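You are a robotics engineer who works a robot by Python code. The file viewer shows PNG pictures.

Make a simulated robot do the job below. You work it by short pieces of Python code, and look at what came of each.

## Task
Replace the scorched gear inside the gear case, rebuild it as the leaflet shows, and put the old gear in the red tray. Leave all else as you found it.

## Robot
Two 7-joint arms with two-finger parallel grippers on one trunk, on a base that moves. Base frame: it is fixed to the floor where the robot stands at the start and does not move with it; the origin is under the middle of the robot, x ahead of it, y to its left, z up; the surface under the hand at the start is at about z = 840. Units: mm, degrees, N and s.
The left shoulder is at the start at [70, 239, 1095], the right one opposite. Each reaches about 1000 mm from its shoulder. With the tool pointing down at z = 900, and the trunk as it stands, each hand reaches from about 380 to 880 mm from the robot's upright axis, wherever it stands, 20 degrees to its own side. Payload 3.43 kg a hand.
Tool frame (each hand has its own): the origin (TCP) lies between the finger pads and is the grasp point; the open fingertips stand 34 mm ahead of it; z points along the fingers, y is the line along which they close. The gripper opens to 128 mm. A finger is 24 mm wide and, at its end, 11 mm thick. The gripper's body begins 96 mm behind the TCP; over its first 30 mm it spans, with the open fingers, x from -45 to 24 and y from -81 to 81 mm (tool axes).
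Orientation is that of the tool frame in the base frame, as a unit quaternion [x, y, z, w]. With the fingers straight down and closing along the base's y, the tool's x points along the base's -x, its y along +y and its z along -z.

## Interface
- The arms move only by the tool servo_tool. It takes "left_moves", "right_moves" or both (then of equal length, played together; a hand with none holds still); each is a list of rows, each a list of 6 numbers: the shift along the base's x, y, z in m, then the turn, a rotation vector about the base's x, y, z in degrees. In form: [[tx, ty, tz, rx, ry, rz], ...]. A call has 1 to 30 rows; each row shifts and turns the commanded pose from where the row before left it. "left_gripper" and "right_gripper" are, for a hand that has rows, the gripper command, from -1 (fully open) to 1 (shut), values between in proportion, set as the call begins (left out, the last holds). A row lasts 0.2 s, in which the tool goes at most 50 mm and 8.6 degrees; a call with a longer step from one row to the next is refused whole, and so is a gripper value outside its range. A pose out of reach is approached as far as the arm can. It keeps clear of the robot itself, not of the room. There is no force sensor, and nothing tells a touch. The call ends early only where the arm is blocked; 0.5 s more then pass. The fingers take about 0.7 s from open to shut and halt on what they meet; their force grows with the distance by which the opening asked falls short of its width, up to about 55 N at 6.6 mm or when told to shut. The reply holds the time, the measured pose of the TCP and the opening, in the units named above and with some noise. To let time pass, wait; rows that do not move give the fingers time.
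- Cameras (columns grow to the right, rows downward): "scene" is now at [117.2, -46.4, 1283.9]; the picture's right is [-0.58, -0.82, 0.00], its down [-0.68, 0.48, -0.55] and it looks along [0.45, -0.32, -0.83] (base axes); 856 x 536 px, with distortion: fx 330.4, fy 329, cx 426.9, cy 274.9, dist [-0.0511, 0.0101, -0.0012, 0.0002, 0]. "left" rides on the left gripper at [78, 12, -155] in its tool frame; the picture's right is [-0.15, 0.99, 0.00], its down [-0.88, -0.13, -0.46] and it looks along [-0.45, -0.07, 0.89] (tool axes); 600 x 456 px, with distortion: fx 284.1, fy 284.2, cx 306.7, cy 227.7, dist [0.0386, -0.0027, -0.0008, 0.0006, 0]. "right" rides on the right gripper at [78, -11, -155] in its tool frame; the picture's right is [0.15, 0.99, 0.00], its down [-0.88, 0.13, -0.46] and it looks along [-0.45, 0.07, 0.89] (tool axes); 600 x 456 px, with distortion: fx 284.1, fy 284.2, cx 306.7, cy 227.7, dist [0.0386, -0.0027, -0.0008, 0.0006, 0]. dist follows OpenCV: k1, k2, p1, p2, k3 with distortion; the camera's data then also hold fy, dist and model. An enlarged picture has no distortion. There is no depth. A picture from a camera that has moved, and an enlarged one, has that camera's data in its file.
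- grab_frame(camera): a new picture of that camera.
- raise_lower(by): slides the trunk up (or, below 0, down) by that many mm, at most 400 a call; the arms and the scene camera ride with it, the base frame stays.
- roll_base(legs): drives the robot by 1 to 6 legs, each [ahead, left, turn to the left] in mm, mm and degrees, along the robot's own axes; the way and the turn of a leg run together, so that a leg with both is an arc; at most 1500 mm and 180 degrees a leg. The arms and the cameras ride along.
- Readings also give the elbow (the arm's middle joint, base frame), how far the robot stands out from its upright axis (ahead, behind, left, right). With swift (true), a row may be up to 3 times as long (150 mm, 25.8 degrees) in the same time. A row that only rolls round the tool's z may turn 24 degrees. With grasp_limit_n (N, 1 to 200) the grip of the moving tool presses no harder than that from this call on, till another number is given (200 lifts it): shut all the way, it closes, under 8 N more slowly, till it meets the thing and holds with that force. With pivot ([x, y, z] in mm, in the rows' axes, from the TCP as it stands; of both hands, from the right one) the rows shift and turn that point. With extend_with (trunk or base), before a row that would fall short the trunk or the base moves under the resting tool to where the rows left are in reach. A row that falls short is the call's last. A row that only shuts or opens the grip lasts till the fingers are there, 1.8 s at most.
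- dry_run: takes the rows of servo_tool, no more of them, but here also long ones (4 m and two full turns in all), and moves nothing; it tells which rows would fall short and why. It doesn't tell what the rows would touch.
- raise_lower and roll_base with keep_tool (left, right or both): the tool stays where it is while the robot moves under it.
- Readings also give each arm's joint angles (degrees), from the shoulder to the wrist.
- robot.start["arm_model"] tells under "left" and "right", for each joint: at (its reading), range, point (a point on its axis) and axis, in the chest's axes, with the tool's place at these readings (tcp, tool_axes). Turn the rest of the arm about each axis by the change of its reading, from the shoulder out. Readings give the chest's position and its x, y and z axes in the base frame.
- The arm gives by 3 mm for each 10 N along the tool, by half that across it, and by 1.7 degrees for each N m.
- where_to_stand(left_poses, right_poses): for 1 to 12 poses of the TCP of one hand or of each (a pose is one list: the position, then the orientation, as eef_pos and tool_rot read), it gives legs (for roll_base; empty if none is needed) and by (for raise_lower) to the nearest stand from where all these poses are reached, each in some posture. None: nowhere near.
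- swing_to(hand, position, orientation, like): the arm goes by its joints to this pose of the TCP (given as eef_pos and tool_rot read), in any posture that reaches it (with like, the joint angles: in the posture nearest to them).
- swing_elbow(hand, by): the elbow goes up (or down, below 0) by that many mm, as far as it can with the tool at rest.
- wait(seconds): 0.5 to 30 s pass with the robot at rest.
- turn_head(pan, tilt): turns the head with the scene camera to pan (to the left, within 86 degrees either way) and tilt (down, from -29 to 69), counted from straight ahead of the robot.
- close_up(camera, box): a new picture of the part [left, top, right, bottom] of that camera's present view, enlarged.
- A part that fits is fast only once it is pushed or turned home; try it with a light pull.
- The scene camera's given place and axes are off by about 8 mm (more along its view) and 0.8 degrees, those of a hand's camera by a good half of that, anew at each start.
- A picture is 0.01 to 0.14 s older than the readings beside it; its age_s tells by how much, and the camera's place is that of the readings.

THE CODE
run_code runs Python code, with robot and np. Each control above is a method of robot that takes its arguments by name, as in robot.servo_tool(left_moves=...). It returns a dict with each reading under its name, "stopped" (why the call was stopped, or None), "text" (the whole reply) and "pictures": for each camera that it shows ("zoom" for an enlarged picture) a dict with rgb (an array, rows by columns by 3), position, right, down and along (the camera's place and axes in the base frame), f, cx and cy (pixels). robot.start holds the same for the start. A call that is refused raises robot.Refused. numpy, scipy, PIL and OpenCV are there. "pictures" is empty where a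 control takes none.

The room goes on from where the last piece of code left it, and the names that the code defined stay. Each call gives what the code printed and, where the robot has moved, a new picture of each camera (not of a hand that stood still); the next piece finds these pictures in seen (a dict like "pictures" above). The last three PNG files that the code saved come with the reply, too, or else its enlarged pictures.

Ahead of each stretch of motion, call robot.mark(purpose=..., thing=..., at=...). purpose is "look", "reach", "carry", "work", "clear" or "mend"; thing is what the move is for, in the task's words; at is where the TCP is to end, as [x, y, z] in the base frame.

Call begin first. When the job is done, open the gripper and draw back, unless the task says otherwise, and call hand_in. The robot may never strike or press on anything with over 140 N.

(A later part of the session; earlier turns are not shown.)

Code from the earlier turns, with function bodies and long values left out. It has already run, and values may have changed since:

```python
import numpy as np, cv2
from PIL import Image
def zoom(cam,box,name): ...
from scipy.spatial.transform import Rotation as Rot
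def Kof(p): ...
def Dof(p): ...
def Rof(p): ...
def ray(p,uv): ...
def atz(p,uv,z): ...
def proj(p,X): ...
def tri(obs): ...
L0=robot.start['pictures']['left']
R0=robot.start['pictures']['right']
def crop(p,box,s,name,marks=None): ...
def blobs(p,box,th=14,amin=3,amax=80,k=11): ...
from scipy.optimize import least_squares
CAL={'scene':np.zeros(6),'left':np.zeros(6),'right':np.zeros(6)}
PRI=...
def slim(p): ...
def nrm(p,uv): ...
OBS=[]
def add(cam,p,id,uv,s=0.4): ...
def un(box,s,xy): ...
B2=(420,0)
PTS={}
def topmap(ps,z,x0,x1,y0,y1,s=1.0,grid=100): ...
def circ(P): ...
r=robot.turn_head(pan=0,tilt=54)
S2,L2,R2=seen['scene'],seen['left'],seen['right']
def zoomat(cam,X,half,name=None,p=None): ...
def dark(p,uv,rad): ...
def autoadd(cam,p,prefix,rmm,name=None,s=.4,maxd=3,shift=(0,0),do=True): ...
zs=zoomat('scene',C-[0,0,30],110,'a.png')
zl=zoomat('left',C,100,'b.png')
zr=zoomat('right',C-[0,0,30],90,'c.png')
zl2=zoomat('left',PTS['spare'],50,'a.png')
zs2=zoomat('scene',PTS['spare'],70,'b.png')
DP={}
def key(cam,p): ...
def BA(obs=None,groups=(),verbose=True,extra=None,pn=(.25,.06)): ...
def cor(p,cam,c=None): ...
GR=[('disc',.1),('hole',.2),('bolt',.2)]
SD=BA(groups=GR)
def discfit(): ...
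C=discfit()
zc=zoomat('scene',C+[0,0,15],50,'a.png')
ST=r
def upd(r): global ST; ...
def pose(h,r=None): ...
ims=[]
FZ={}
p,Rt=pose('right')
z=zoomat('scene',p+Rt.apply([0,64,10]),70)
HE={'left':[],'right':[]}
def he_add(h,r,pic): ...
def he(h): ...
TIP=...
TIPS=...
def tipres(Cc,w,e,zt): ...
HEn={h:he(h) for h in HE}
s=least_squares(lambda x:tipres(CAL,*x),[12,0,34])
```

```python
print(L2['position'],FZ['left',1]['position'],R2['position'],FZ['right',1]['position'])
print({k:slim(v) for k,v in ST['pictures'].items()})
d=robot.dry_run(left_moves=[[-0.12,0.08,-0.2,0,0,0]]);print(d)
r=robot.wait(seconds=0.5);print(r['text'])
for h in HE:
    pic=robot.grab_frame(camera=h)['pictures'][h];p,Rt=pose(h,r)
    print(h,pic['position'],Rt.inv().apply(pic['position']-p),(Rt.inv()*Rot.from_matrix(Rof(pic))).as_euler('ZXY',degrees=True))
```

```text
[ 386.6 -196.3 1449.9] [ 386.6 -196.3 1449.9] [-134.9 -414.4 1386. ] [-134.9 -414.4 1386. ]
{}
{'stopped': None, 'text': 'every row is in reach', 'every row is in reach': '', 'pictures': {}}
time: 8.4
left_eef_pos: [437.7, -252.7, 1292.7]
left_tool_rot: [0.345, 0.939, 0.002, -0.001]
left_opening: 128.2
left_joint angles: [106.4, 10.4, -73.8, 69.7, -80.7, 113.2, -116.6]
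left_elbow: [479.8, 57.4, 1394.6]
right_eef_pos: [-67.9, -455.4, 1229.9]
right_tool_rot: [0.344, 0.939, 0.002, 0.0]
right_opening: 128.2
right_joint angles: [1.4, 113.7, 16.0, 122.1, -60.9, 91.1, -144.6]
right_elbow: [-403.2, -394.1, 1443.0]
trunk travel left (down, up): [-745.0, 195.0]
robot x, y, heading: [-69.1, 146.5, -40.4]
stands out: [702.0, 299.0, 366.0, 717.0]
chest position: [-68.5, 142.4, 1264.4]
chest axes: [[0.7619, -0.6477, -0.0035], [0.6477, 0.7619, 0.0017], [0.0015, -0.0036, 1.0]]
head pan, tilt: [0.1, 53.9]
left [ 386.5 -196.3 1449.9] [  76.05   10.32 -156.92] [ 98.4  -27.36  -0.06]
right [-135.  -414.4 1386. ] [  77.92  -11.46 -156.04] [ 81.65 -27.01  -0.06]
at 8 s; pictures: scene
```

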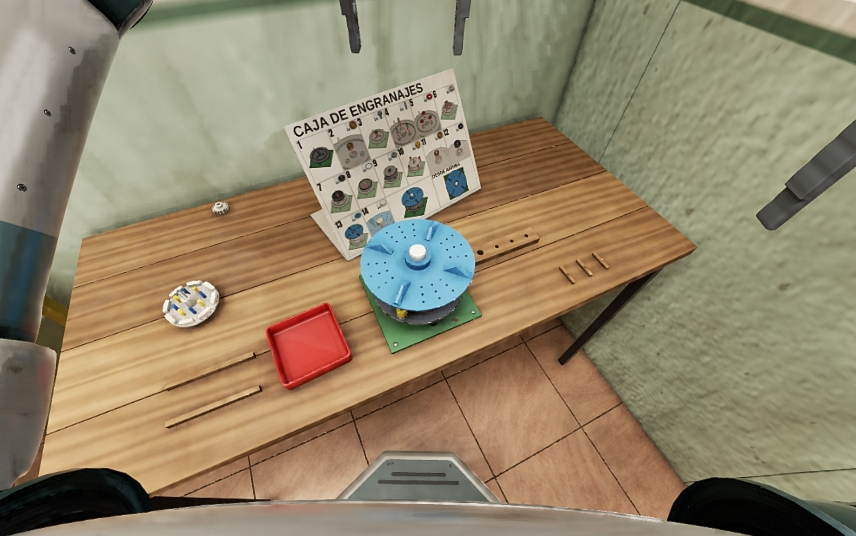

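```python
HEn={'left':(np.array([78,11.55,-155.]),Rot.from_euler('ZXY',[98.4,-27.15,0],degrees=True)),'right':(np.array([78,-11.45,-155.]),Rot.from_euler('ZXY',[81.6,-27.15,0],degrees=True))}
def toolof(h,pic):
    t,Rc=HEn[h];Rt=Rot.from_matrix(Rof(pic))*Rc.inv();return np.array(pic['position'])-Rt.apply(t),Rt
TIPS=[(FZ['sl'],toolof('left',L2),1,1,128.2,(219,258)),(FZ['sl'],toolof('left',L2),1,-1,128.2,(649,269)),(FZ['sr'],toolof('right',R2),1,1,128.2,(385,390))]
s=least_squares(lambda x:tipres(CAL,*x),[12,0,34]);print(s.x,s.fun)
def tipextra(zs=1.0):
    def f(P,Cc):
        x=np.array([11.8,1.,31]);
        def rr(x): return np.r_[tipres(Cc,*x),(x[0]-12)/.7,(x[1]-.7)/.7,(x[2]-34)/zs]
        r0=rr(x);J=np.array([(rr(x+1e-3*np.eye(3)[k])-r0)/1e-3 for k in range(3)]).T
        dx=-np.linalg.lstsq(J,r0,rcond=None)[0];f.x=x+dx;f.r=r0+J@dx;return f.r
    return f
import time;t=time.time()
ex=tipextra(20);SD=BA(groups=GR,extra=ex);print(ex.x,ex.r);C=discfit();print(time.time()-t)
ex=tipextra(.5);SD=BA(groups=GR,extra=ex);print(ex.x,ex.r);C=discfit()
for i in PTS:
    if i[:4] in('bolt','hole','spar') or i in('disc0','disc9'): print(i,PTS[i],SD[i])
```

```text
[11.85  1.55 32.3 ] [ -1.78   3.95  -1.     3.94  -1.68   4.49  -1.24   9.25   0.61   0.01  -0.13  -1.99  -2.7   -1.19  -1.65   0.04  -0.57   0.64   0.6    0.71 -10.69   1.05]
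scene [ 4.96  2.19  3.98 -0.65  0.52 -0.97] +- [0.4  1.27 1.61 0.06 0.05 0.05]
left [-2.39  3.81  2.77  0.17 -0.02  0.03] +- [0.33 0.99 1.81 0.1  0.08 0.07]
right [-1.76  1.07 -4.06 -0.44  0.08 -0.38] +- [0.36 0.94 1.81 0.08 0.08 0.06]
rms 0.42 [('right', 'boltC', 1.5), ('right', 'boltC', 1.4), ('left', 'boltC', 1.4), ('left', 'hole0', 1.3), ('right', 'boltB', 1.2)]
pose deltas rms [0.13 0.14 0.07 0.05 0.05 0.03]
[11.55  0.65 28.69] [-0.65 -0.32 -0.06 -0.85 -0.36 -1.16  0.15  2.99  0.65  1.2  -0.03 -1.4  -0.79 -0.29  0.38  0.33  0.57 -0.91  0.37 -1.19 -2.12 -0.62 -0.65 -0.07 -0.27]
(array([ 319.36, -175.85]), np.float64(90.01371500267034), np.float64(0.05531757909366318)) (array([ 319.41, -175.86]), np.float64(59.99566913335722), np.float64(0.06581337156424724)) 974.17077356817
2.3923516273498535
scene [ 4.6   5.04  7.75 -0.67  0.53 -0.95] +- [0.38 0.57 0.57 0.06 0.05 0.05]
left [-2.29  1.57  6.96  0.18 -0.04  0.04] +- [0.33 0.45 0.69 0.1  0.08 0.07]
right [-1.76 -1.11  0.12 -0.42  0.09 -0.36] +- [0.36 0.37 0.71 0.07 0.08 0.06]
rms 0.42 [('right', 'boltC', 1.5), ('left', 'boltC', 1.4), ('right', 'boltC', 1.4), ('left', 'hole0', 1.3), ('left', 'spare', 1.2)]
pose deltas rms [0.15 0.16 0.09 0.05 0.06 0.03]
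[11.57  0.74 33.7 ] [-0.68 -0.29 -0.07 -0.8  -0.49 -1.27  0.08  2.93  0.65  1.22 -0.04 -1.34 -0.87 -0.38  0.33  0.29  0.63 -0.77  0.56 -1.08 -2.52 -0.8  -0.61  0.06 -0.61]
(array([ 319.35, -175.63]), np.float64(90.03029050114607), np.float64(0.05241929594926144)) (array([ 319.4 , -175.64]), np.float64(60.00532717220512), np.float64(0.06589961678079748)) 969.3065823180574
boltA [258.22 -69.91 850.09] [0.51 0.48 0.9 ]
boltB [ 214.21 -236.2   850.05] [0.41 0.4  0.86]
disc0 [ 409.33 -170.77  969.33] [0.37 0.29 0.7 ]
disc9 [ 324.17 -265.5   969.28] [0.32 0.28 0.69]
hole0 [ 312.58 -354.53  857.79] [0.42 0.41 0.85]
hole1 [ 301.24 -398.07  857.69] [0.4  0.41 0.85]
hole2 [ 290.43 -438.49  857.71] [0.4  0.44 0.85]
hole3 [ 279.69 -478.92  857.72] [0.44 0.52 0.86]
spare [852.05  58.05 862.62] [1.36 0.58 1.19]
boltC [ 380.38 -280.67  850.16] [0.6  0.55 0.89]
at 8 s; pictures: none, as the robot has not moved
```

```python
def ring(c,r,z,n=48):
    a=np.linspace(0,2*np.pi,n,endpoint=False);return np.c_[c[0]+r*np.cos(a),c[1]+r*np.sin(a),np.full(n,z)]
def overlay(p,cam,rings,name,pts=None,s=1):
    a=p['rgb'].copy();q=cor(p,cam)
    if s!=1: a=cv2.resize(a,None,fx=s,fy=s,interpolation=cv2.INTER_CUBIC)
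    cols=[(255,0,0),(0,255,0),(255,0,255),(255,255,0),(0,255,255),(255,128,0)]
    for k,R_ in enumerate(rings):
        for u,v in (proj(q,R_)+.5)*s-.5:
            if abs(u)<5000 and abs(v)<5000: cv2.circle(a,(int(u*16),int(v*16)),14,cols[k%6],-1,cv2.LINE_AA,4)
    if pts is not None:
        for i,(u,v) in enumerate((proj(q,pts)+.5)*s-.5):
            if abs(u)<5000 and abs(v)<5000: cv2.drawMarker(a,(int(round(u)),int(round(v))),(255,0,0),cv2.MARKER_CROSS,9,1);cv2.putText(a,str(i),(int(u)+5,int(v)-5),0,.4,(255,0,0),1)
    if name: Image.fromarray(a).save(name)
    return a
def axisfit(p,cam,uvs,c):
    # radius and height of a level circle about axis c through the picked edge pixels
    q=cor(p,cam)
    s=least_squares(lambda x:[np.linalg.norm(atz(q,uv,x[1])[:2]-c[:2])-x[0] for uv in uvs],[20,950]);return s.x,np.abs(s.fun).max()
print('cap top',axisfit(zc,'scene',[(429,180),(429,284),(361,232),(497,232)],C))
print('hub top',axisfit(zc,'scene',[(429,363),(316,277),(543,277),(350,340),(510,338)],C))
q=cor(zc,'scene')
def zfor(p,cam,uv,c,r):
    q=cor(p,cam);o,d=ray(q,uv);e=o[:2]-np.array(c[:2]);a=d[:2]@d[:2];b=e@d[:2];t=(-b-np.sqrt(b*b-a*(e@e-r*r)))/a;return o[2]+t*d[2]
print(zfor(zc,'scene',(430,298),C,14.8),zfor(zc,'scene',(431,325),C,14.8),zfor(zc,'scene',(431,402),C,24))
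print('nuts',tri([(cor(zr,'right'),(320,149)),(cor(R0,'right'),(600,30))]))
n1=tri([(cor(R0,'right'),un(B2,4,(385,660))),(cor(R0,'right'),(0,0))])
zn=zoomat('scene',[270,-100,900],45,'b.png')
zrn=zoomat('right',[250,-220,910],50,'c.png')
a=overlay(zc,'scene',[ring(C,24,969.3),ring(C,24,984),ring(C,14.8,984),ring(C,14.8,994.5),ring(C,13.7,997)],'a.png')
```

```text
cap top (array([ 13.99, 996.51]), np.float64(0.34297862148033076))
hub top (array([ 37.03, 926.07]), np.float64(18.36787602375866))
993.022217276121 983.9460472436667 969.424899555657
nuts (array([ 246.2 , -223.38,  917.93]), [np.float64(7.788630979916089), np.float64(7.788630979915998)])
at 8 s; pictures: b.png, c.png, a.png
```

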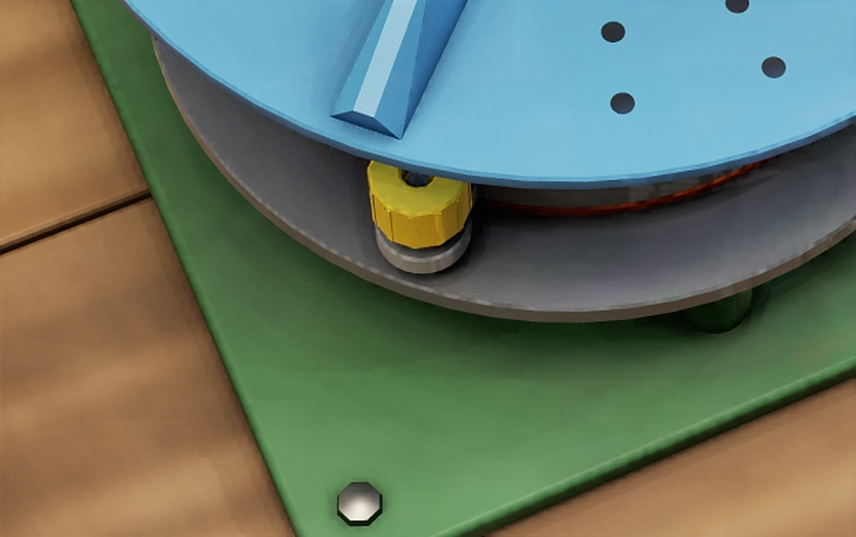

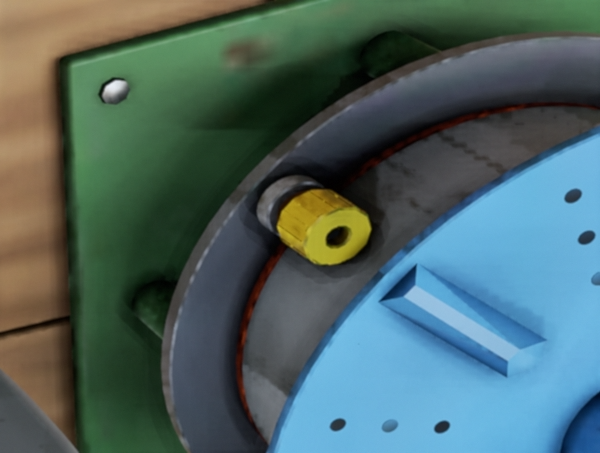

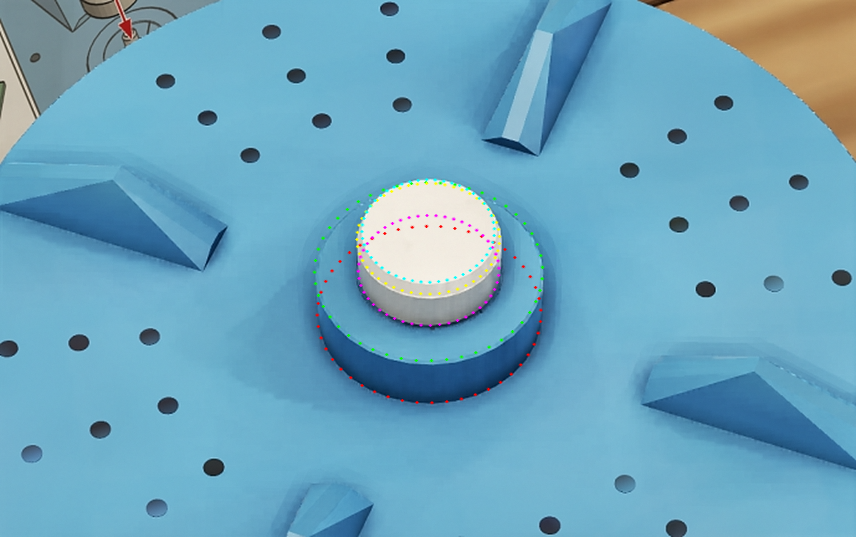

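```python
Q0=Rot.from_quat([0,1,0,0])
def RY(yaw,lean=0): return Rot.from_euler('z',yaw,degrees=True)*Rot.from_euler('y',-lean,degrees=True)*Q0
def ypr(Rt): return (Rt*Q0.inv()).as_euler('ZYX',degrees=True)
def grab(c): return robot.grab_frame(camera=c)['pictures'][c]
def true(h): return toolof(h,grab(h))
CMD={h:list(true(h)) for h in('left','right')}
def G(op): return float(np.clip(1-2*op/128.2,-1,1))
def plan(h,wps,blend=30,acc=14,start=None):
    # wps: (pos, Rot or None, mm per row); corners are rounded, speed eased
    P,R=start or CMD[h];Ps=[np.array(P,float)];Rs=[R];vs=[]
    for w in wps:
        Ps.append(np.array(w[0],float));Rs.append(w[1] if w[1] is not None else Rs[-1]);vs.append(w[2] if len(w)>2 else 45)
    K=5.6 # mm of path per degree
    rv=[(Rs[i+1]*Rs[i].inv()).as_rotvec(degrees=True) for i in range(len(vs))]
    L=[max(np.linalg.norm(Ps[i+1]-Ps[i]),K*np.linalg.norm(rv[i]),1e-6) for i in range(len(vs))];S=np.r_[0,np.cumsum(L)]
    bl=[0]+[min(blend if np.isscalar(blend) else blend[i],L[i]*.5,L[i+1]*.5) for i in range(len(vs)-1)]+[0]
    def ramp(s,s0,b):
        if b<=0 or abs(s-s0)>=b: return max(s-s0,0)
        return (s-s0+b)**2/(4*b)
    def at(s):
        p=Ps[0].copy();r=Rs[0]
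        for i in range(len(vs)):
            f=(ramp(s,S[i],bl[i])-ramp(s,S[i+1],bl[i+1]))/L[i];p+=f*(Ps[i+1]-Ps[i]);r=Rot.from_rotvec(f*rv[i],degrees=True)*r
        return p,r
    n=max(int(S[-1]*2),20);ss=np.linspace(0,S[-1],n+1);ds=ss[1];v=np.array([vs[min(np.searchsorted(S,s,'right')-1,len(vs)-1)] for s in ss],float)
    v[0]=min(v[0],acc*.6);v[-1]=min(v[-1],acc*.4)
    for i in range(n): v[i+1]=min(v[i+1],np.sqrt(v[i]**2+2*acc*ds))
    for i in range(n,0,-1): v[i-1]=min(v[i-1],np.sqrt(v[i]**2+2*acc*ds))
    T=np.r_[0,np.cumsum(2*ds/(v[1:]+v[:-1]))];N=int(np.ceil(T[-1]-1e-6))
    rows=[];p0,r0=Ps[0],Rs[0]
    for s in np.interp(np.arange(1,N+1)*T[-1]/N,T,ss):
        p,r=at(s);rows.append([*((p-p0)/1000),*(r*r0.inv()).as_rotvec(degrees=True)]);p0,r0=p,r
    return [[float(x) for x in r] for r in rows]
def adv(h,rows):
    for r in rows: CMD[h]=[CMD[h][0]+1000*np.array(r[:3]),Rot.from_rotvec(r[3:],degrees=True)*CMD[h][1]]
def report(h):
    p,R=true(h);e=p-CMD[h][0];er=(R*CMD[h][1].inv()).as_rotvec(degrees=True)
    print(h,'at',p,'ypr',ypr(R),'err',e,er,'read-true',np.array(ST[h+'_eef_pos'])-p,'open',ST[h+'_opening'],'j',ST[h+'_joint angles']);return p,R
Z6=[0.]*6
def run(left=None,right=None,lg=None,rg=None,quiet=False,**kw):
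    n=max(len(left or []),len(right or []));rows={'left':left,'right':right};g={'left':lg,'right':rg}
    for h in rows:
        if rows[h] is not None: rows[h]=rows[h]+[Z6]*(n-len(rows[h]))
    for i in range(0,n,30):
        a=dict(kw)
        for h in rows:
            if rows[h] is not None:
                a[h+'_moves']=rows[h][i:i+30]
                if g[h] is not None and i==0: a[h+'_gripper']=G(g[h])
        r=upd(robot.servo_tool(**a))
        for h in rows:
            if rows[h] is not None: adv(h,rows[h][i:i+30])
        if r['stopped']: print('STOPPED',r['stopped'],r['text']);break
    if not quiet:
        print('t',r['time'],'chest z',r['chest position'][2])
        for h in rows:
            if rows[h] is not None: report(h)
    return r
def dry(**k):
    t=robot.dry_run(**{h+'_moves':v[:30] for h,v in k.items()})['text'];print(t);return t=='every row is in reach'
CX,CY=C[:2]
rr=plan('right',[([CX-60,CY-50,1130],RY(-40)),([CX,CY,1052],RY(-40),30)],blend=60)
ll=plan('left',[([410,70,1150],RY(-40))])
print(len(rr),len(ll))
if dry(left=ll) and dry(right=rr):
    robot.mark(purpose="reach",thing="white cap",at=[CX,CY,1019.5])
    r=run(left=ll,right=rr,rg=56)
    print(r['text'])
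```

```text
15 11
every row is in reach
right hand would fall short: row 10, 11, 12, 13, 14, 15 (row 10: joint 1, 2 at its end (1 is at the shoulder); short by 30.0 mm and 0.0 degrees; another posture of the arm reaches the last pose; with extend_with the robot looks for a place from which the rows are in reach)
at 8 s; pictures: scene
```

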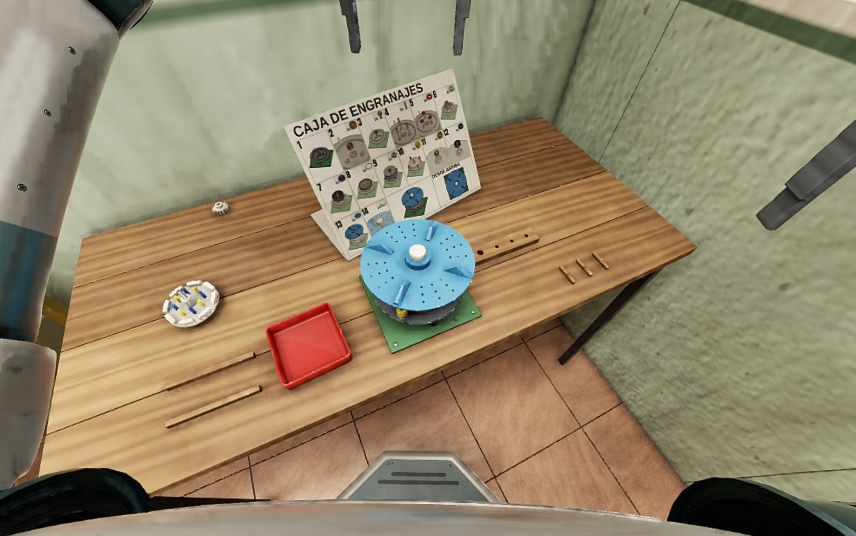

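```python
AM=robot.start['arm_model']
def chest(r=None):
    r=r or ST;A=np.array(r['chest axes']).T;u,s,vt=np.linalg.svd(A);return np.array(r['chest position'],float),Rot.from_matrix(u@vt)
def fk(h,q,r=None,full=False):
    m=AM[h];R=Rot.identity();t=np.zeros(3);pts=[]
    for i in range(7):
        a=np.array(m['axis'][i]);a=a/np.linalg.norm(a);p=np.array(m['point'][i]);pts.append(R.apply(p)+t)
        Ri=Rot.from_rotvec(a*np.radians(q[i]-m['at'][i]));t=R.apply(p-Ri.apply(p))+t;R=R*Ri
    cp,cR=chest(r);P=cR.apply(R.apply(m['tcp'])+t)+cp;Rt=cR*R*Rot.from_matrix(np.array(m['tool_axes']).T)
    return (P,Rt,cR.apply(pts)+cp) if full else (P,Rt)
for h in AM:
    P,Rt,pts=fk(h,ST[h+'_joint angles'],full=True);print(h,P,ypr(Rt),pts[3],true(h)[0])
def ik(h,P,Rt,q0,ez=None):
    lo,hi=np.array(AM[h]['range']).T
    def f(q):
        p,r,pts=fk(h,q,full=True);o=[*(p-P),*((r*Rt.inv()).as_rotvec(degrees=True)*4),*((q-q0)*.002)]
        if ez is not None:o.append(pts[3][2]-ez)
        return o
    s=least_squares(f,np.clip(q0,lo+1e-3,hi-1e-3),bounds=(lo,hi),max_nfev=60);return s.x,np.linalg.norm(s.fun[:6])
for h in ['right','left']:
  for P in [[CX,CY,1052],[CX,CY,940]]:
    for ez in [1100,1150,1200,1250,1300]:
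        q,e=ik(h,P,RY(-40),np.array([40,45,0 if h=='left' else 0,100,-60,80,-60.]),ez);print(h,P[2],ez,q.round(0),round(e,1),fk(h,q,full=True)[2][3].round(0))
```

```text
left [ 436.72 -251.04 1295.47] [-40.38  -0.06   0.05] [ 478.56   55.14 1394.09] [ 438.63 -255.46 1294.9 ]
right [ -70.34 -452.36 1232.56] [-40.28  -0.07  -0.  ] [-403.13 -395.1  1445.91] [ -68.3  -455.48 1230.75]
right 1052 1100 [  67.   13.  -60.  112. -104.  115.  -92.] 23.0 [  86. -391. 1114.]
right 1052 1150 [  73.   12.  -65.  109. -100.  115.  -89.] 0.5 [ 100. -394. 1150.]
right 1052 1200 [ 80.  15. -74. 109. -95. 106. -88.] 0.0 [  95. -412. 1200.]
right 1052 1250 [ 87.  16. -83. 109. -90.  97. -87.] 0.0 [  90. -422. 1250.]
right 1052 1300 [ 95.  17. -92. 109. -86.  88. -88.] 0.0 [  88. -422. 1300.]
right 940 1100 [  66.   15.  -74.  108. -110.  105.  -93.] 0.0 [  73. -394. 1100.]
right 940 1150 [  74.   16.  -84.  108. -105.   96.  -90.] 0.0 [  78. -411. 1150.]
right 940 1200 [  81.   16.  -94.  108. -100.   87.  -88.] 0.0 [  86. -419. 1200.]
right 940 1250 [  89.   15. -103.  108.  -95.   78.  -87.] 0.0 [  95. -418. 1250.]
right 940 1300 [  96.   13. -112.  108.  -90.   68.  -87.] 0.0 [ 106. -407. 1300.]
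left 1052 1100 [  67.   15.  -60.  113. -104.  115.  -91.] 22.8 [ 492.   91. 1114.]
left 1052 1150 [  72.   14.  -65.  111. -100.  115.  -89.] 0.3 [ 497.   77. 1150.]
left 1052 1200 [ 80.  17. -74. 111. -95. 106. -88.] 0.0 [ 515.   86. 1200.]
left 1052 1250 [ 87.  18. -83. 111. -90.  96. -87.] 0.0 [ 523.   92. 1250.]
left 1052 1300 [ 95.  18. -92. 111. -86.  88. -88.] 0.0 [ 523.   94. 1300.]
left 940 1100 [  66.   17.  -74.  109. -110.  105.  -93.] 0.0 [ 493.  105. 1100.]
left 940 1150 [  74.   18.  -84.  109. -105.   96.  -90.] 0.0 [ 511.  102. 1150.]
left 940 1200 [  81.   18.  -94.  109. -100.   87.  -88.] 0.0 [ 519.   96. 1200.]
left 940 1250 [  89.   17. -103.  109.  -95.   78.  -87.] 0.0 [ 520.   86. 1250.]
left 940 1300 [  96.   15. -112.  109.  -91.   68.  -86.] 0.0 [ 512.   74. 1300.]
at 8 s; pictures: none, as the robot has not moved
```

```python
qg,e=ik('right',[CX,CY,1085],RY(-40),np.array([85,16,-82,109,-92,98,-87.]),1260);print(qg,e)
q0=np.array(ST['right_joint angles'])
for f in np.linspace(0,1,9):
    P,Rt,pts=fk('right',q0+f*(qg-q0),full=True);print(P.round(0),ypr(Rt).round(0),pts[3].round(0),pts[5].round(0))
print('wall',atz(cor(S2,'scene'),(690,485),0),atz(cor(S2,'scene'),(600,385),0))
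```

```text
[ 88.52  15.8  -79.25 108.92 -87.98 100.26 -87.2 ] 5.814027832970629e-06
[ -70. -452. 1233.] [-40.  -0.  -0.] [-403. -395. 1446.] [ -71. -452. 1469.]
[ -82. -468. 1183.] [-51.   1.  10.] [-434. -410. 1357.] [-111. -495. 1416.]
[ -58. -467. 1128.] [-57.   5.  18.] [-424. -430. 1268.] [-109. -521. 1352.]
[  -1. -448. 1083.] [-58.  10.  24.] [-376. -453. 1193.] [ -62. -528. 1297.]
[  76. -412. 1058.] [-56.  13.  26.] [-296. -475. 1144.] [  18. -511. 1264.]
[ 157. -359. 1052.] [-51.  15.  25.] [-197. -488. 1128.] [ 114. -465. 1258.]
[ 228. -296. 1060.] [-47.  14.  20.] [ -91. -487. 1146.] [ 205. -389. 1276.]
[ 282. -231. 1073.] [-43.   9.  11.] [   9. -465. 1193.] [ 276. -289. 1302.]
[ 319. -176. 1085.] [-40.  -0.   0.] [  93. -420. 1260.] [ 319. -176. 1321.]
wall [-610.09 -764.07    0.  ] [-150.09 -827.27    0.  ]
at 8 s; pictures: none, as the robot has not moved
```

```python
robot.mark(purpose="reach",thing="blue disc",at=[410,70,1150])
r=run(left=ll)
robot.mark(purpose="reach",thing="white cap",at=[CX,CY,1019.5])
r=upd(robot.swing_to(hand='right',position=[float(CX),float(CY),1085.],orientation=[float(x) for x in RY(-40).as_quat()],like=[float(x) for x in qg]))
CMD['right']=[np.array([CX,CY,1085.]),RY(-40)]
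print(r['text']);report('right');report('left')
```

```text
t 11.4 chest z 1264.0
left at [ 409.56   73.16 1148.37] ypr [-39.85   0.16   0.06] err [-0.44  3.16 -1.63] [0.15 0.08 0.15] read-true [ 1.44 -0.56 -0.37] open 128.2 j [109.1, 56.4, -89.7, 135.0, -70.9, 93.9, -100.2]
time: 17.4
left_eef_pos: [412.5, 74.4, 1147.5]
left_tool_rot: [0.341, 0.94, 0.001, -0.002]
left_opening: 128.2
left_joint angles: [109.1, 56.5, -89.7, 135.5, -71.1, 93.8, -99.9]
left_elbow: [548.0, 382.8, 1353.0]
right_eef_pos: [319.9, -176.8, 1085.6]
right_tool_rot: [0.343, 0.939, 0.001, -0.002]
right_opening: 128.2
right_joint angles: [88.1, 16.1, -78.7, 109.7, -88.0, 100.7, -86.7]
right_elbow: [88.5, -418.1, 1260.0]
trunk travel left (down, up): [-745.0, 195.0]
robot x, y, heading: [-69.2, 146.5, -40.4]
stands out: [575.0, 299.0, 649.0, 391.0]
chest position: [-65.3, 146.0, 1267.9]
chest axes: [[0.7619, -0.6477, -0.0039], [0.6477, 0.7619, -0.0011], [0.0037, -0.0017, 1.0]]
head pan, tilt: [0.1, 53.9]
right at [ 319.88 -175.06 1085.32] ypr [-40.12   0.35  -0.08] err [0.53 0.58 0.32] [ 0.16  0.31 -0.12] read-true [ 0.02 -1.74  0.28] open 128.2 j [88.1, 16.1, -78.7, 109.7, -88.0, 100.7, -86.7]
left at [ 411.35   74.43 1149.08] ypr [-39.94   0.32  -0.1 ] err [ 1.35  4.43 -0.92] [0.13 0.31 0.06] read-true [ 1.15 -0.03 -1.58] open 128.2 j [109.1, 56.5, -89.7, 135.5, -71.1, 93.8, -99.9]
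at 17 s; pictures: scene, right, left
```

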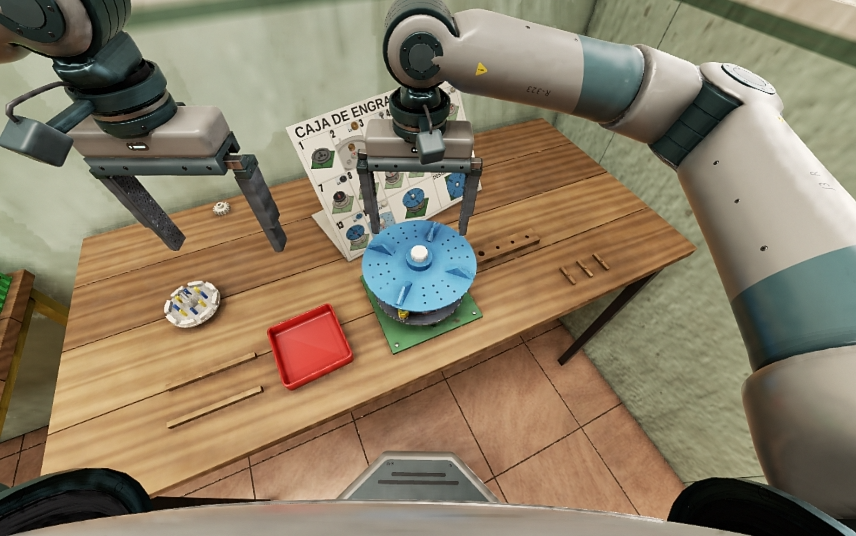

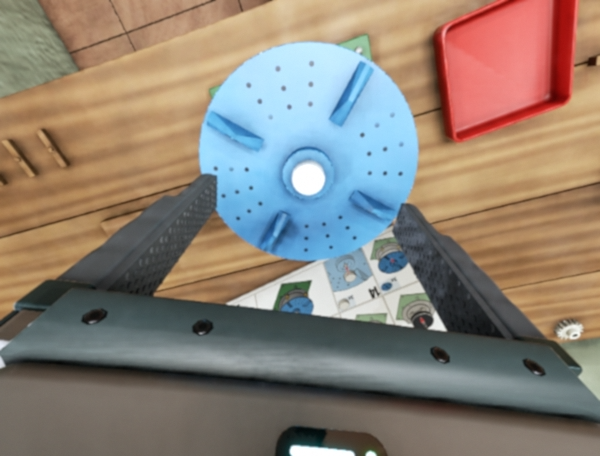

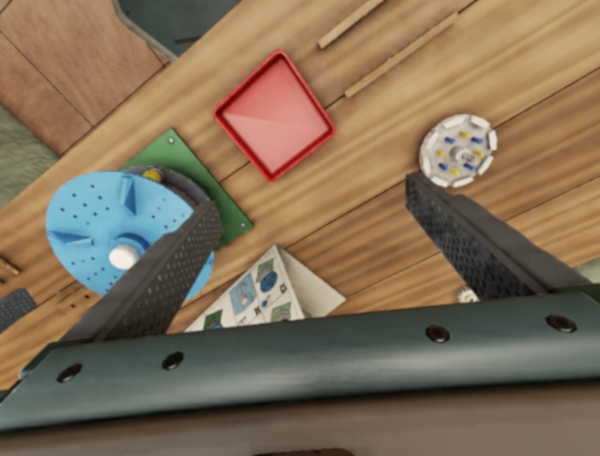

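```python
z1=zoomat('right',C,120);z2=zoomat('left',C+[-20,0,-30],110,'b.png');z3=zoomat('scene',C-[0,0,30],110)
autoadd('right',z1,'disc',2,'a.png',s=.5);autoadd('left',z2,'disc',2,'b.png',s=.5);autoadd('scene',z3,'disc',2,'c.png',s=.5)
z4=zoomat('right',PTS['spare'],50);autoadd('right',z4,'spare',4,s=1)
autoadd('scene',z3,'hole',4,s=.7)
z5=zoomat('scene',PTS['spare'],70);autoadd('scene',z5,'spare',4,s=1)
ex=tipextra(.5);SD=BA(groups=GR,extra=ex,pn=(.6,.08));print(ex.x);C=discfit()
for k,v in DP.items(): print(k[0],np.array(k[1:]),v)
```

```text
right disc 31 31 offset px [ 0.91 -2.59]
left disc 27 22 offset px [ 0.56 -4.33]
scene disc 35 35 offset px [-0.23 -0.1 ]
right spare 1 1 offset px [0.2  3.96]
scene hole 3 3 offset px [-0.56 -0.24]
scene spare 1 1 offset px [-4.08  0.32]
scene [ 4.09  5.04  8.42 -0.65  0.57 -0.93] +- [0.54 0.61 0.62 0.06 0.05 0.05]
left [-2.24  0.83  6.47 -0.04 -0.06  0.01] +- [0.32 0.4  0.74 0.09 0.08 0.06]
right [-1.21 -0.85 -0.37 -0.36 -0.05 -0.43] +- [0.3  0.38 0.73 0.07 0.07 0.06]
rms 0.46 [('right', 'spare', 3.3), ('left', 'disc10', 1.8), ('scene', 'spare', 1.7), ('right', 'boltC', 1.6), ('left', 'boltC', 1.6)]
pose deltas rms [0.33 0.58 0.25 0.06 0.05 0.03]
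[11.6   0.91 33.78]
(array([ 319.3 , -175.65]), np.float64(90.00886114018505), np.float64(0.027571496999433846)) (array([ 319.37, -175.66]), np.float64(59.98920077833615), np.float64(0.07671787416644947)) 968.7899251900825
left [ 386.6 -196.3 1449.9] [ 0.34 -1.08  0.26  0.13  0.03  0.02]
left [ 571.2   35.2 1279.6] [-0.09  0.16  0.13 -0.04 -0.01 -0.02]
right [-134.9 -414.4 1386. ] [ 0.33 -0.25 -0.35 -0.05  0.05 -0.04]
right [ 314.2 -468.6 1216. ] [-0.36  0.2   0.23 -0.04 -0.02  0.02]
scene [  30.6   58.9 1456.9] [ 0.31  0.07 -0.19 -0.04 -0.01 -0.  ]
scene [ 117.2  -46.4 1283.9] [ 0.11  0.33 -0.27 -0.08  0.07  0.01]
scene [ 138.5   15.6 1295.6] [ 0.62  0.79 -0.27 -0.05  0.1  -0.02]
left [ 359.8  133.  1304.5] [ 0.37  0.4  -0.04 -0.06  0.02 -0.07]
right [ 253.7 -134.  1240.8] [-0.07  1.05 -0.43 -0.   -0.04 -0.04]
scene [  33.8   61.6 1459.4] [-0.34  0.17  0.15 -0.04  0.05  0.  ]
at 17 s; pictures: a.png, b.png, c.png
```

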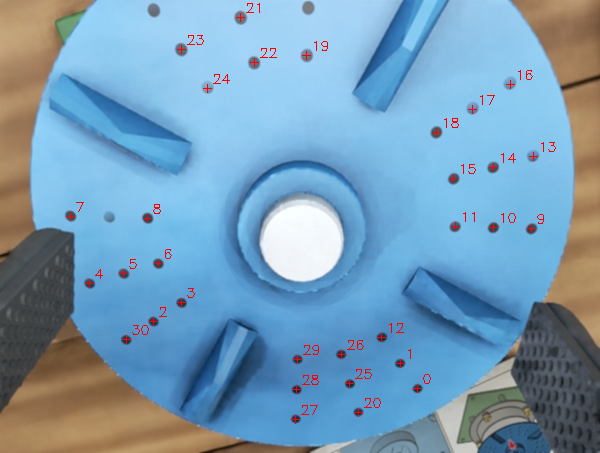

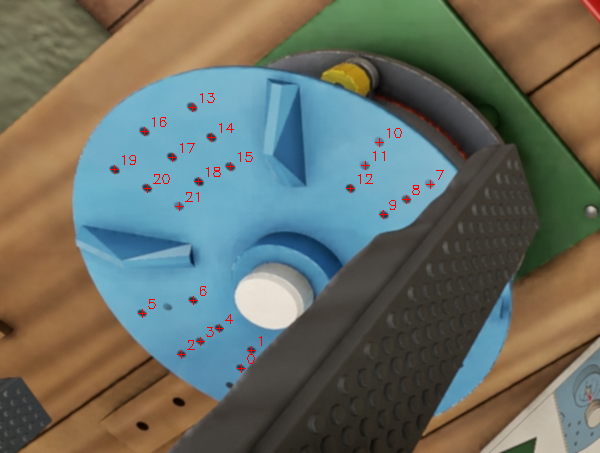

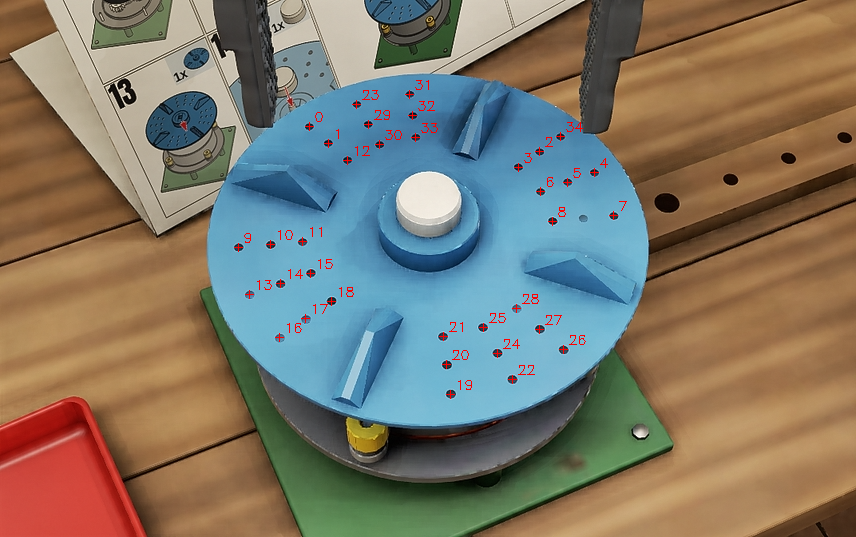

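```python
def best(h):
    p=grab(h);return toolof(h,cor(p,h,DP.get(key(h,p),np.zeros(6))))
CX,CY=C[:2]
OFF={}
def setoff(h,P=None,R=None):
    if P is None: P,R=best(h)
    OFF[h]=(P-CMD[h][0],R*CMD[h][1].inv());print('off',h,OFF[h][0],OFF[h][1].as_rotvec(degrees=True))
def W(h,P,R,v=45):
    # waypoint in true coordinates -> commanded
    return (np.array(P,float)-OFF[h][0],OFF[h][1].inv()*R,v)
setoff('right');setoff('left')
robot.mark(purpose="reach",thing="white cap",at=[CX,CY,1019])
r=run(right=plan('right',[W('right',[CX,CY,1019],RY(-40),16)]),rg=46)
z1=zoomat('right',[CX,CY,990],80,'a.png');z3=zoomat('scene',[CX,CY,990],50,'b.png')
p,Rt=true('right')
overlay(z1,'right',[ring(C,15,992.6),ring(C,24,983.1)],'a.png',[p+Rt.apply([sx*11.6,sy*(ST['right_opening']/2+.9),33.8]) for sx in(1,-1) for sy in(1,-1)]);
```

```text
off right [1.07 0.03 1.18] [ 0.12  0.34 -0.1 ]
off left [ 2.02  4.35 -0.62] [0.08 0.28 0.13]
t 18.9 chest z 1261.4
right at [ 319.07 -174.32 1019.06] ypr [-40.12  -0.13  -0.14] err [0.83 1.36 1.23] [-0.07  0.32 -0.22] read-true [-0.37 -0.48 -1.16] open 45.9 j [86.3, 16.9, -86.5, 110.7, -92.8, 93.7, -86.6]
at 19 s; pictures: scene, right, b.png, a.png
```

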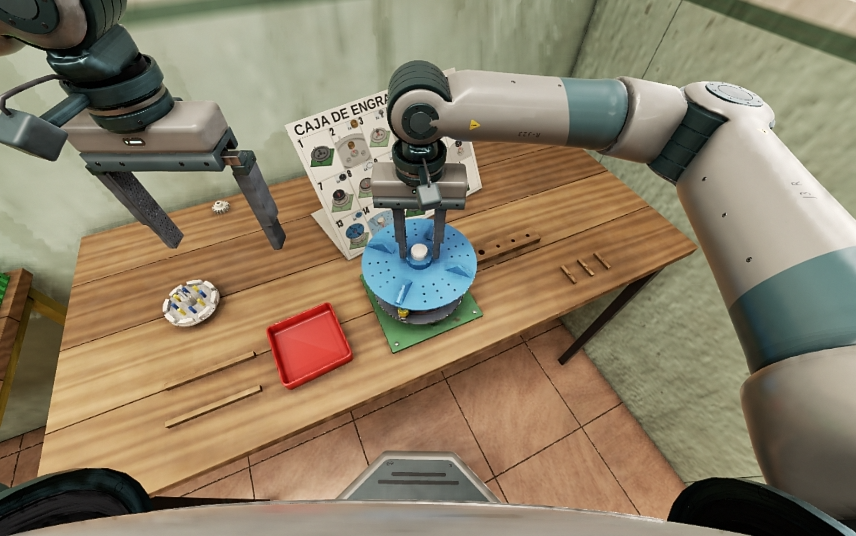

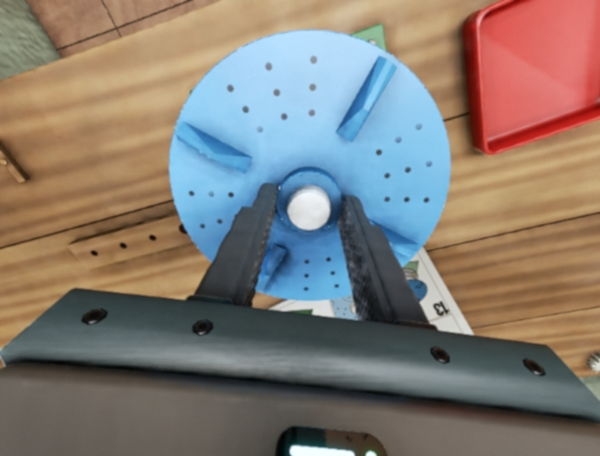

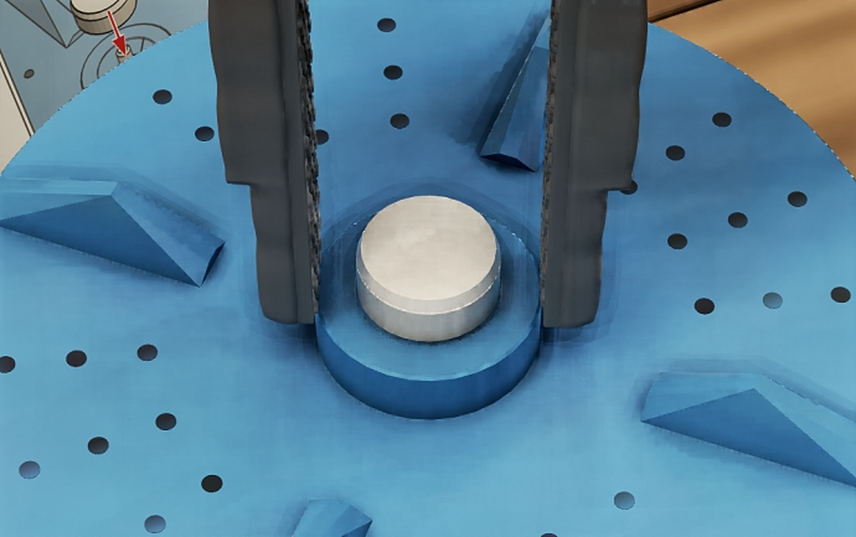

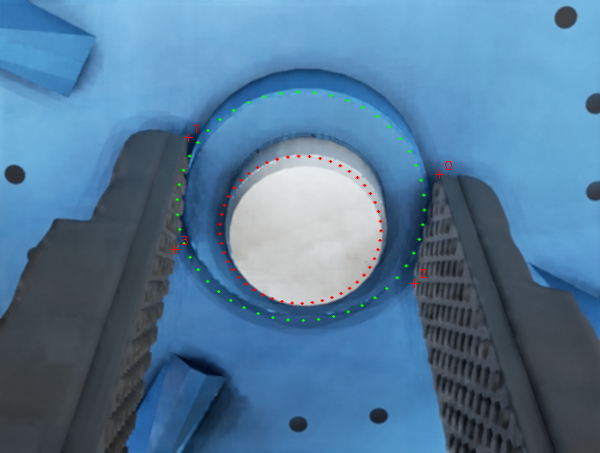

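```python
def find(cam,p,prefixes,shift=(0,0)):
    q=cor(p,cam);ms=[]
    for i in PTS:
        for pre,rmm in prefixes:
            if i.startswith(pre):
                uv=proj(q,PTS[i])[0]+shift;rad=max(rmm*p['f']/((PTS[i]-q['position'])@q['along']),1.5)
                m=dark(p,uv,rad)
                if m is not None and np.linalg.norm(m-uv)<2*rad: ms.append((p,i,m))
    return ms
def loc(cam,ms,pn=(.9,.1),s=.7):
    p0=ms[0][0];N=np.array([nrm(p,m) for p,i,m in ms]);Wt=np.array([p['f']/s for p,i,m in ms]);X=np.array([PTS[i] if isinstance(i,str) else i for p,i,m in ms])
    def f(d):
        q=cor(p0,cam,CAL[cam]+d);v=(X-q['position'])@Rof(q);return np.r_[((v[:,:2]/v[:,2:]-N)*Wt[:,None]).ravel(),d[:3]/pn[0],d[3:]/pn[1]]
    r=least_squares(f,np.zeros(6),loss='soft_l1',f_scale=1.5);DP[key(cam,p0)]=r.x;print('loc',cam,len(ms),r.x,'med res',np.median(abs(r.fun[:-6])).round(2));return r.x
zw=zoomat('right',[CX,CY,970],150);zsw=zoomat('scene',C-[0,0,30],110)
loc('right',find('right',zw,[('disc',2)]));loc('scene',find('scene',zsw,[('disc',2),('hole',4)]))
p,Rt=best('right');print(p,ypr(Rt),ST['right_eef_pos'],ypr(pose('right')[1]))
print(proj(cor(z3,'scene'),[p+Rt.apply([11.6,sy*(ST['right_opening']/2+.9),33.8]) for sy in(1,-1)]),'seen (311,324),(546,328)')
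print(tri([(cor(z3,'scene'),(311,324)),(cor(z1,'right'),(436,175))]),tri([(cor(z3,'scene'),(546,328)),(cor(z1,'right'),(187,131))]))
print([p+Rt.apply([11.6,sy*(ST['right_opening']/2+.9),33.8]) for sy in(1,-1)])
```

```text
loc right 28 [-0.87  0.34  0.04 -0.04 -0.02 -0.03] med res 0.23
loc scene 38 [-0.07 -0.15 -0.23 -0.06  0.03 -0.02] med res 0.1
[ 318.94 -175.34 1019.23] [-40.1   -0.18  -0.16] [318.7, -174.8, 1017.9] [-40.13   0.03  -0.25]
[[311.43 323.52]
 [541.83 326.67]] seen (311,324),(546,328)
(array([ 326.08, -150.38,  983.88]), [np.float64(0.26042116141333244), np.float64(0.2604211614133158)]) (array([ 293.1, -185.5,  987.2]), [np.float64(0.3116204581531138), np.float64(0.31162045815303374)])
[array([ 325.46, -149.76,  985.33]), array([ 294.73, -186.25,  985.46])]
at 19 s; pictures: 112_zoom.png, 114_zoom.png
```

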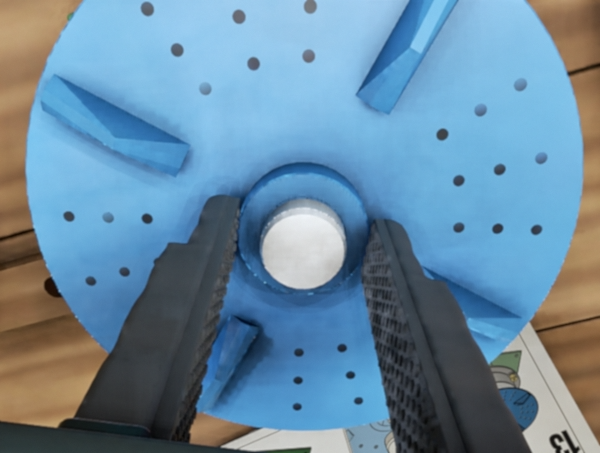

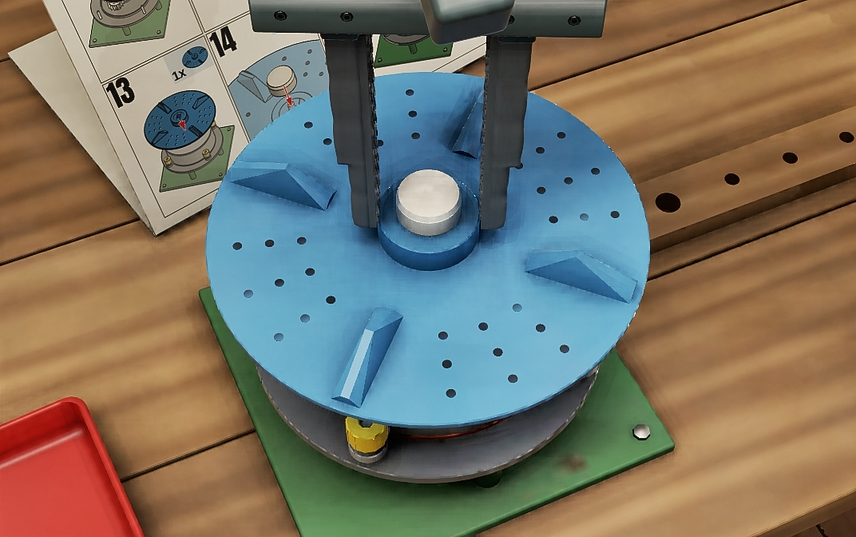

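```python
robot.mark(purpose="work",thing="white cap",at=[CX,CY,1023])
r=run(right=[Z6],rg=0)
g0=true('right')[0]
r=run(right=[[0,0,.002,0,0,0]]*2)
print('moved',true('right')[0]-g0)
z3=zoomat('scene',[CX,CY,990],40);z1=zoomat('right',[CX,CY,990],60,'b.png')
overlay(z3,'scene',[ring(C,15,992.6),ring(C,15,983.5),ring(C,24,983.1)],'a.png');
```

```text
t 19.5 chest z 1261.4
right at [ 318.88 -175.06 1018.56] ypr [-39.88   0.02  -0.04] err [0.65 0.62 0.74] [0.1  0.38 0.03] read-true [-0.28  0.46 -1.06] open 27.5 j [86.2, 16.9, -86.5, 110.6, -92.8, 93.6, -86.9]
t 20.4 chest z 1261.3
right at [ 319.01 -176.5  1021.02] ypr [-39.94   0.11  -0.19] err [ 0.77 -0.82 -0.8 ] [ 0.04  0.54 -0.04] read-true [-0.41 -0.4   1.28] open 27.4 j [86.5, 16.9, -86.3, 110.6, -92.5, 93.8, -86.8]
moved [ 0.13 -1.44  2.46]
at 20 s; pictures: scene, right, b.png, a.png
```

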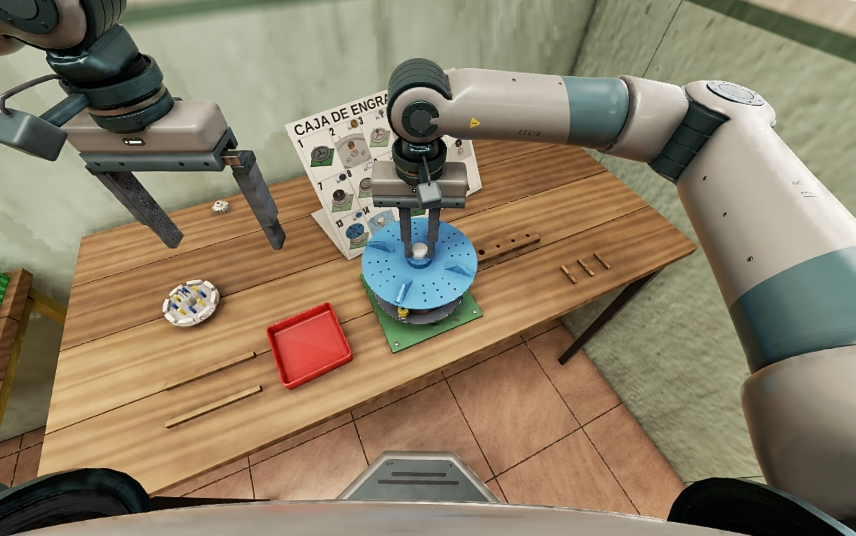

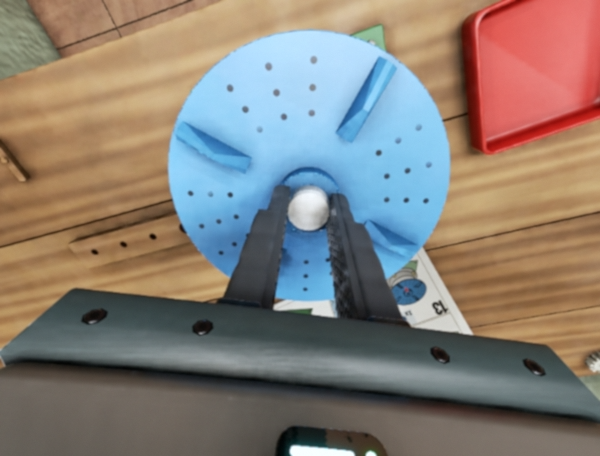

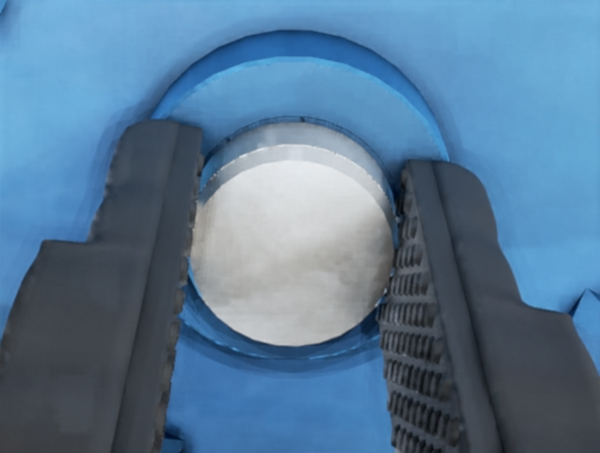

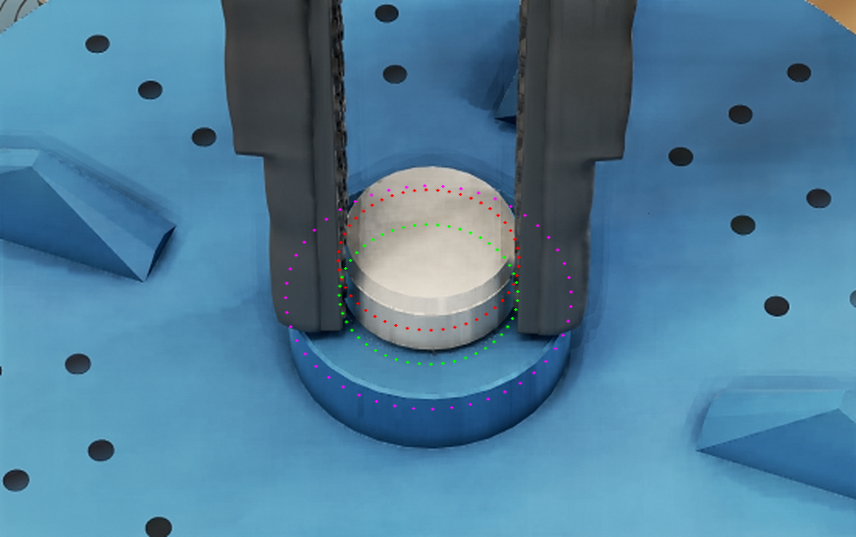

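```python
def disclift(guess=3):
    z=zoomat('scene',C-[0,0,30],110)
    loc('scene',find('scene',z,[('hole',4)]))
    q=cor(z,'scene');X=np.array([PTS[i] for i in PTS if i.startswith('disc')]);uv=proj(q,X+[0,0,guess]);ms=[(x,dark(z,u,4.5)) for x,u in zip(X,uv)];ms=[(x,m) for x,m in ms if m is not None]
    X=np.array([x for x,m in ms]);M=np.array([m for x,m in ms])
    s=least_squares(lambda a:(proj(q,Rot.from_euler('z',a[1],degrees=True).apply(X-C)+C+[0,0,a[0]])-M).ravel(),[guess,0],loss='soft_l1',f_scale=.5);print('disc lift,turn',s.x,np.median(abs(s.fun)));return s.x
disclift()
robot.mark(purpose="work",thing="white cap",at=[CX,CY,1028])
r=run(right=[[0,0,.0025,0,0,0]]*2)
disclift(4)
z3=zoomat('scene',[CX,CY,990],40);z1=zoomat('right',[CX,CY,990],60,'b.png')
overlay(z3,'scene',[ring(C,15,992.6),ring(C,15,983.5),ring(C,24,983.1)],'a.png');
```

```text
loc scene 3 [ 0.16  0.2  -0.01 -0.03  0.02  0.  ] med res 0.13
disc lift,turn [ 2.73 -0.05] 0.5701996267358993
t 21.1 chest z 1261.4
right at [ 319.09 -177.05 1026.4 ] ypr [-39.93  -0.11  -0.23] err [ 0.85 -1.37 -0.42] [-0.13  0.4  -0.03] read-true [0.31 0.65 1.1 ] open 27.4 j [87.0, 16.9, -85.9, 110.6, -91.9, 94.1, -86.8]
loc scene 3 [ 0.14  0.2  -0.01 -0.03  0.02  0.  ] med res 0.1
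disc lift,turn [ 0.5  -0.13] 1.1246519613510486
at 21 s; pictures: scene, right, b.png, a.png
```

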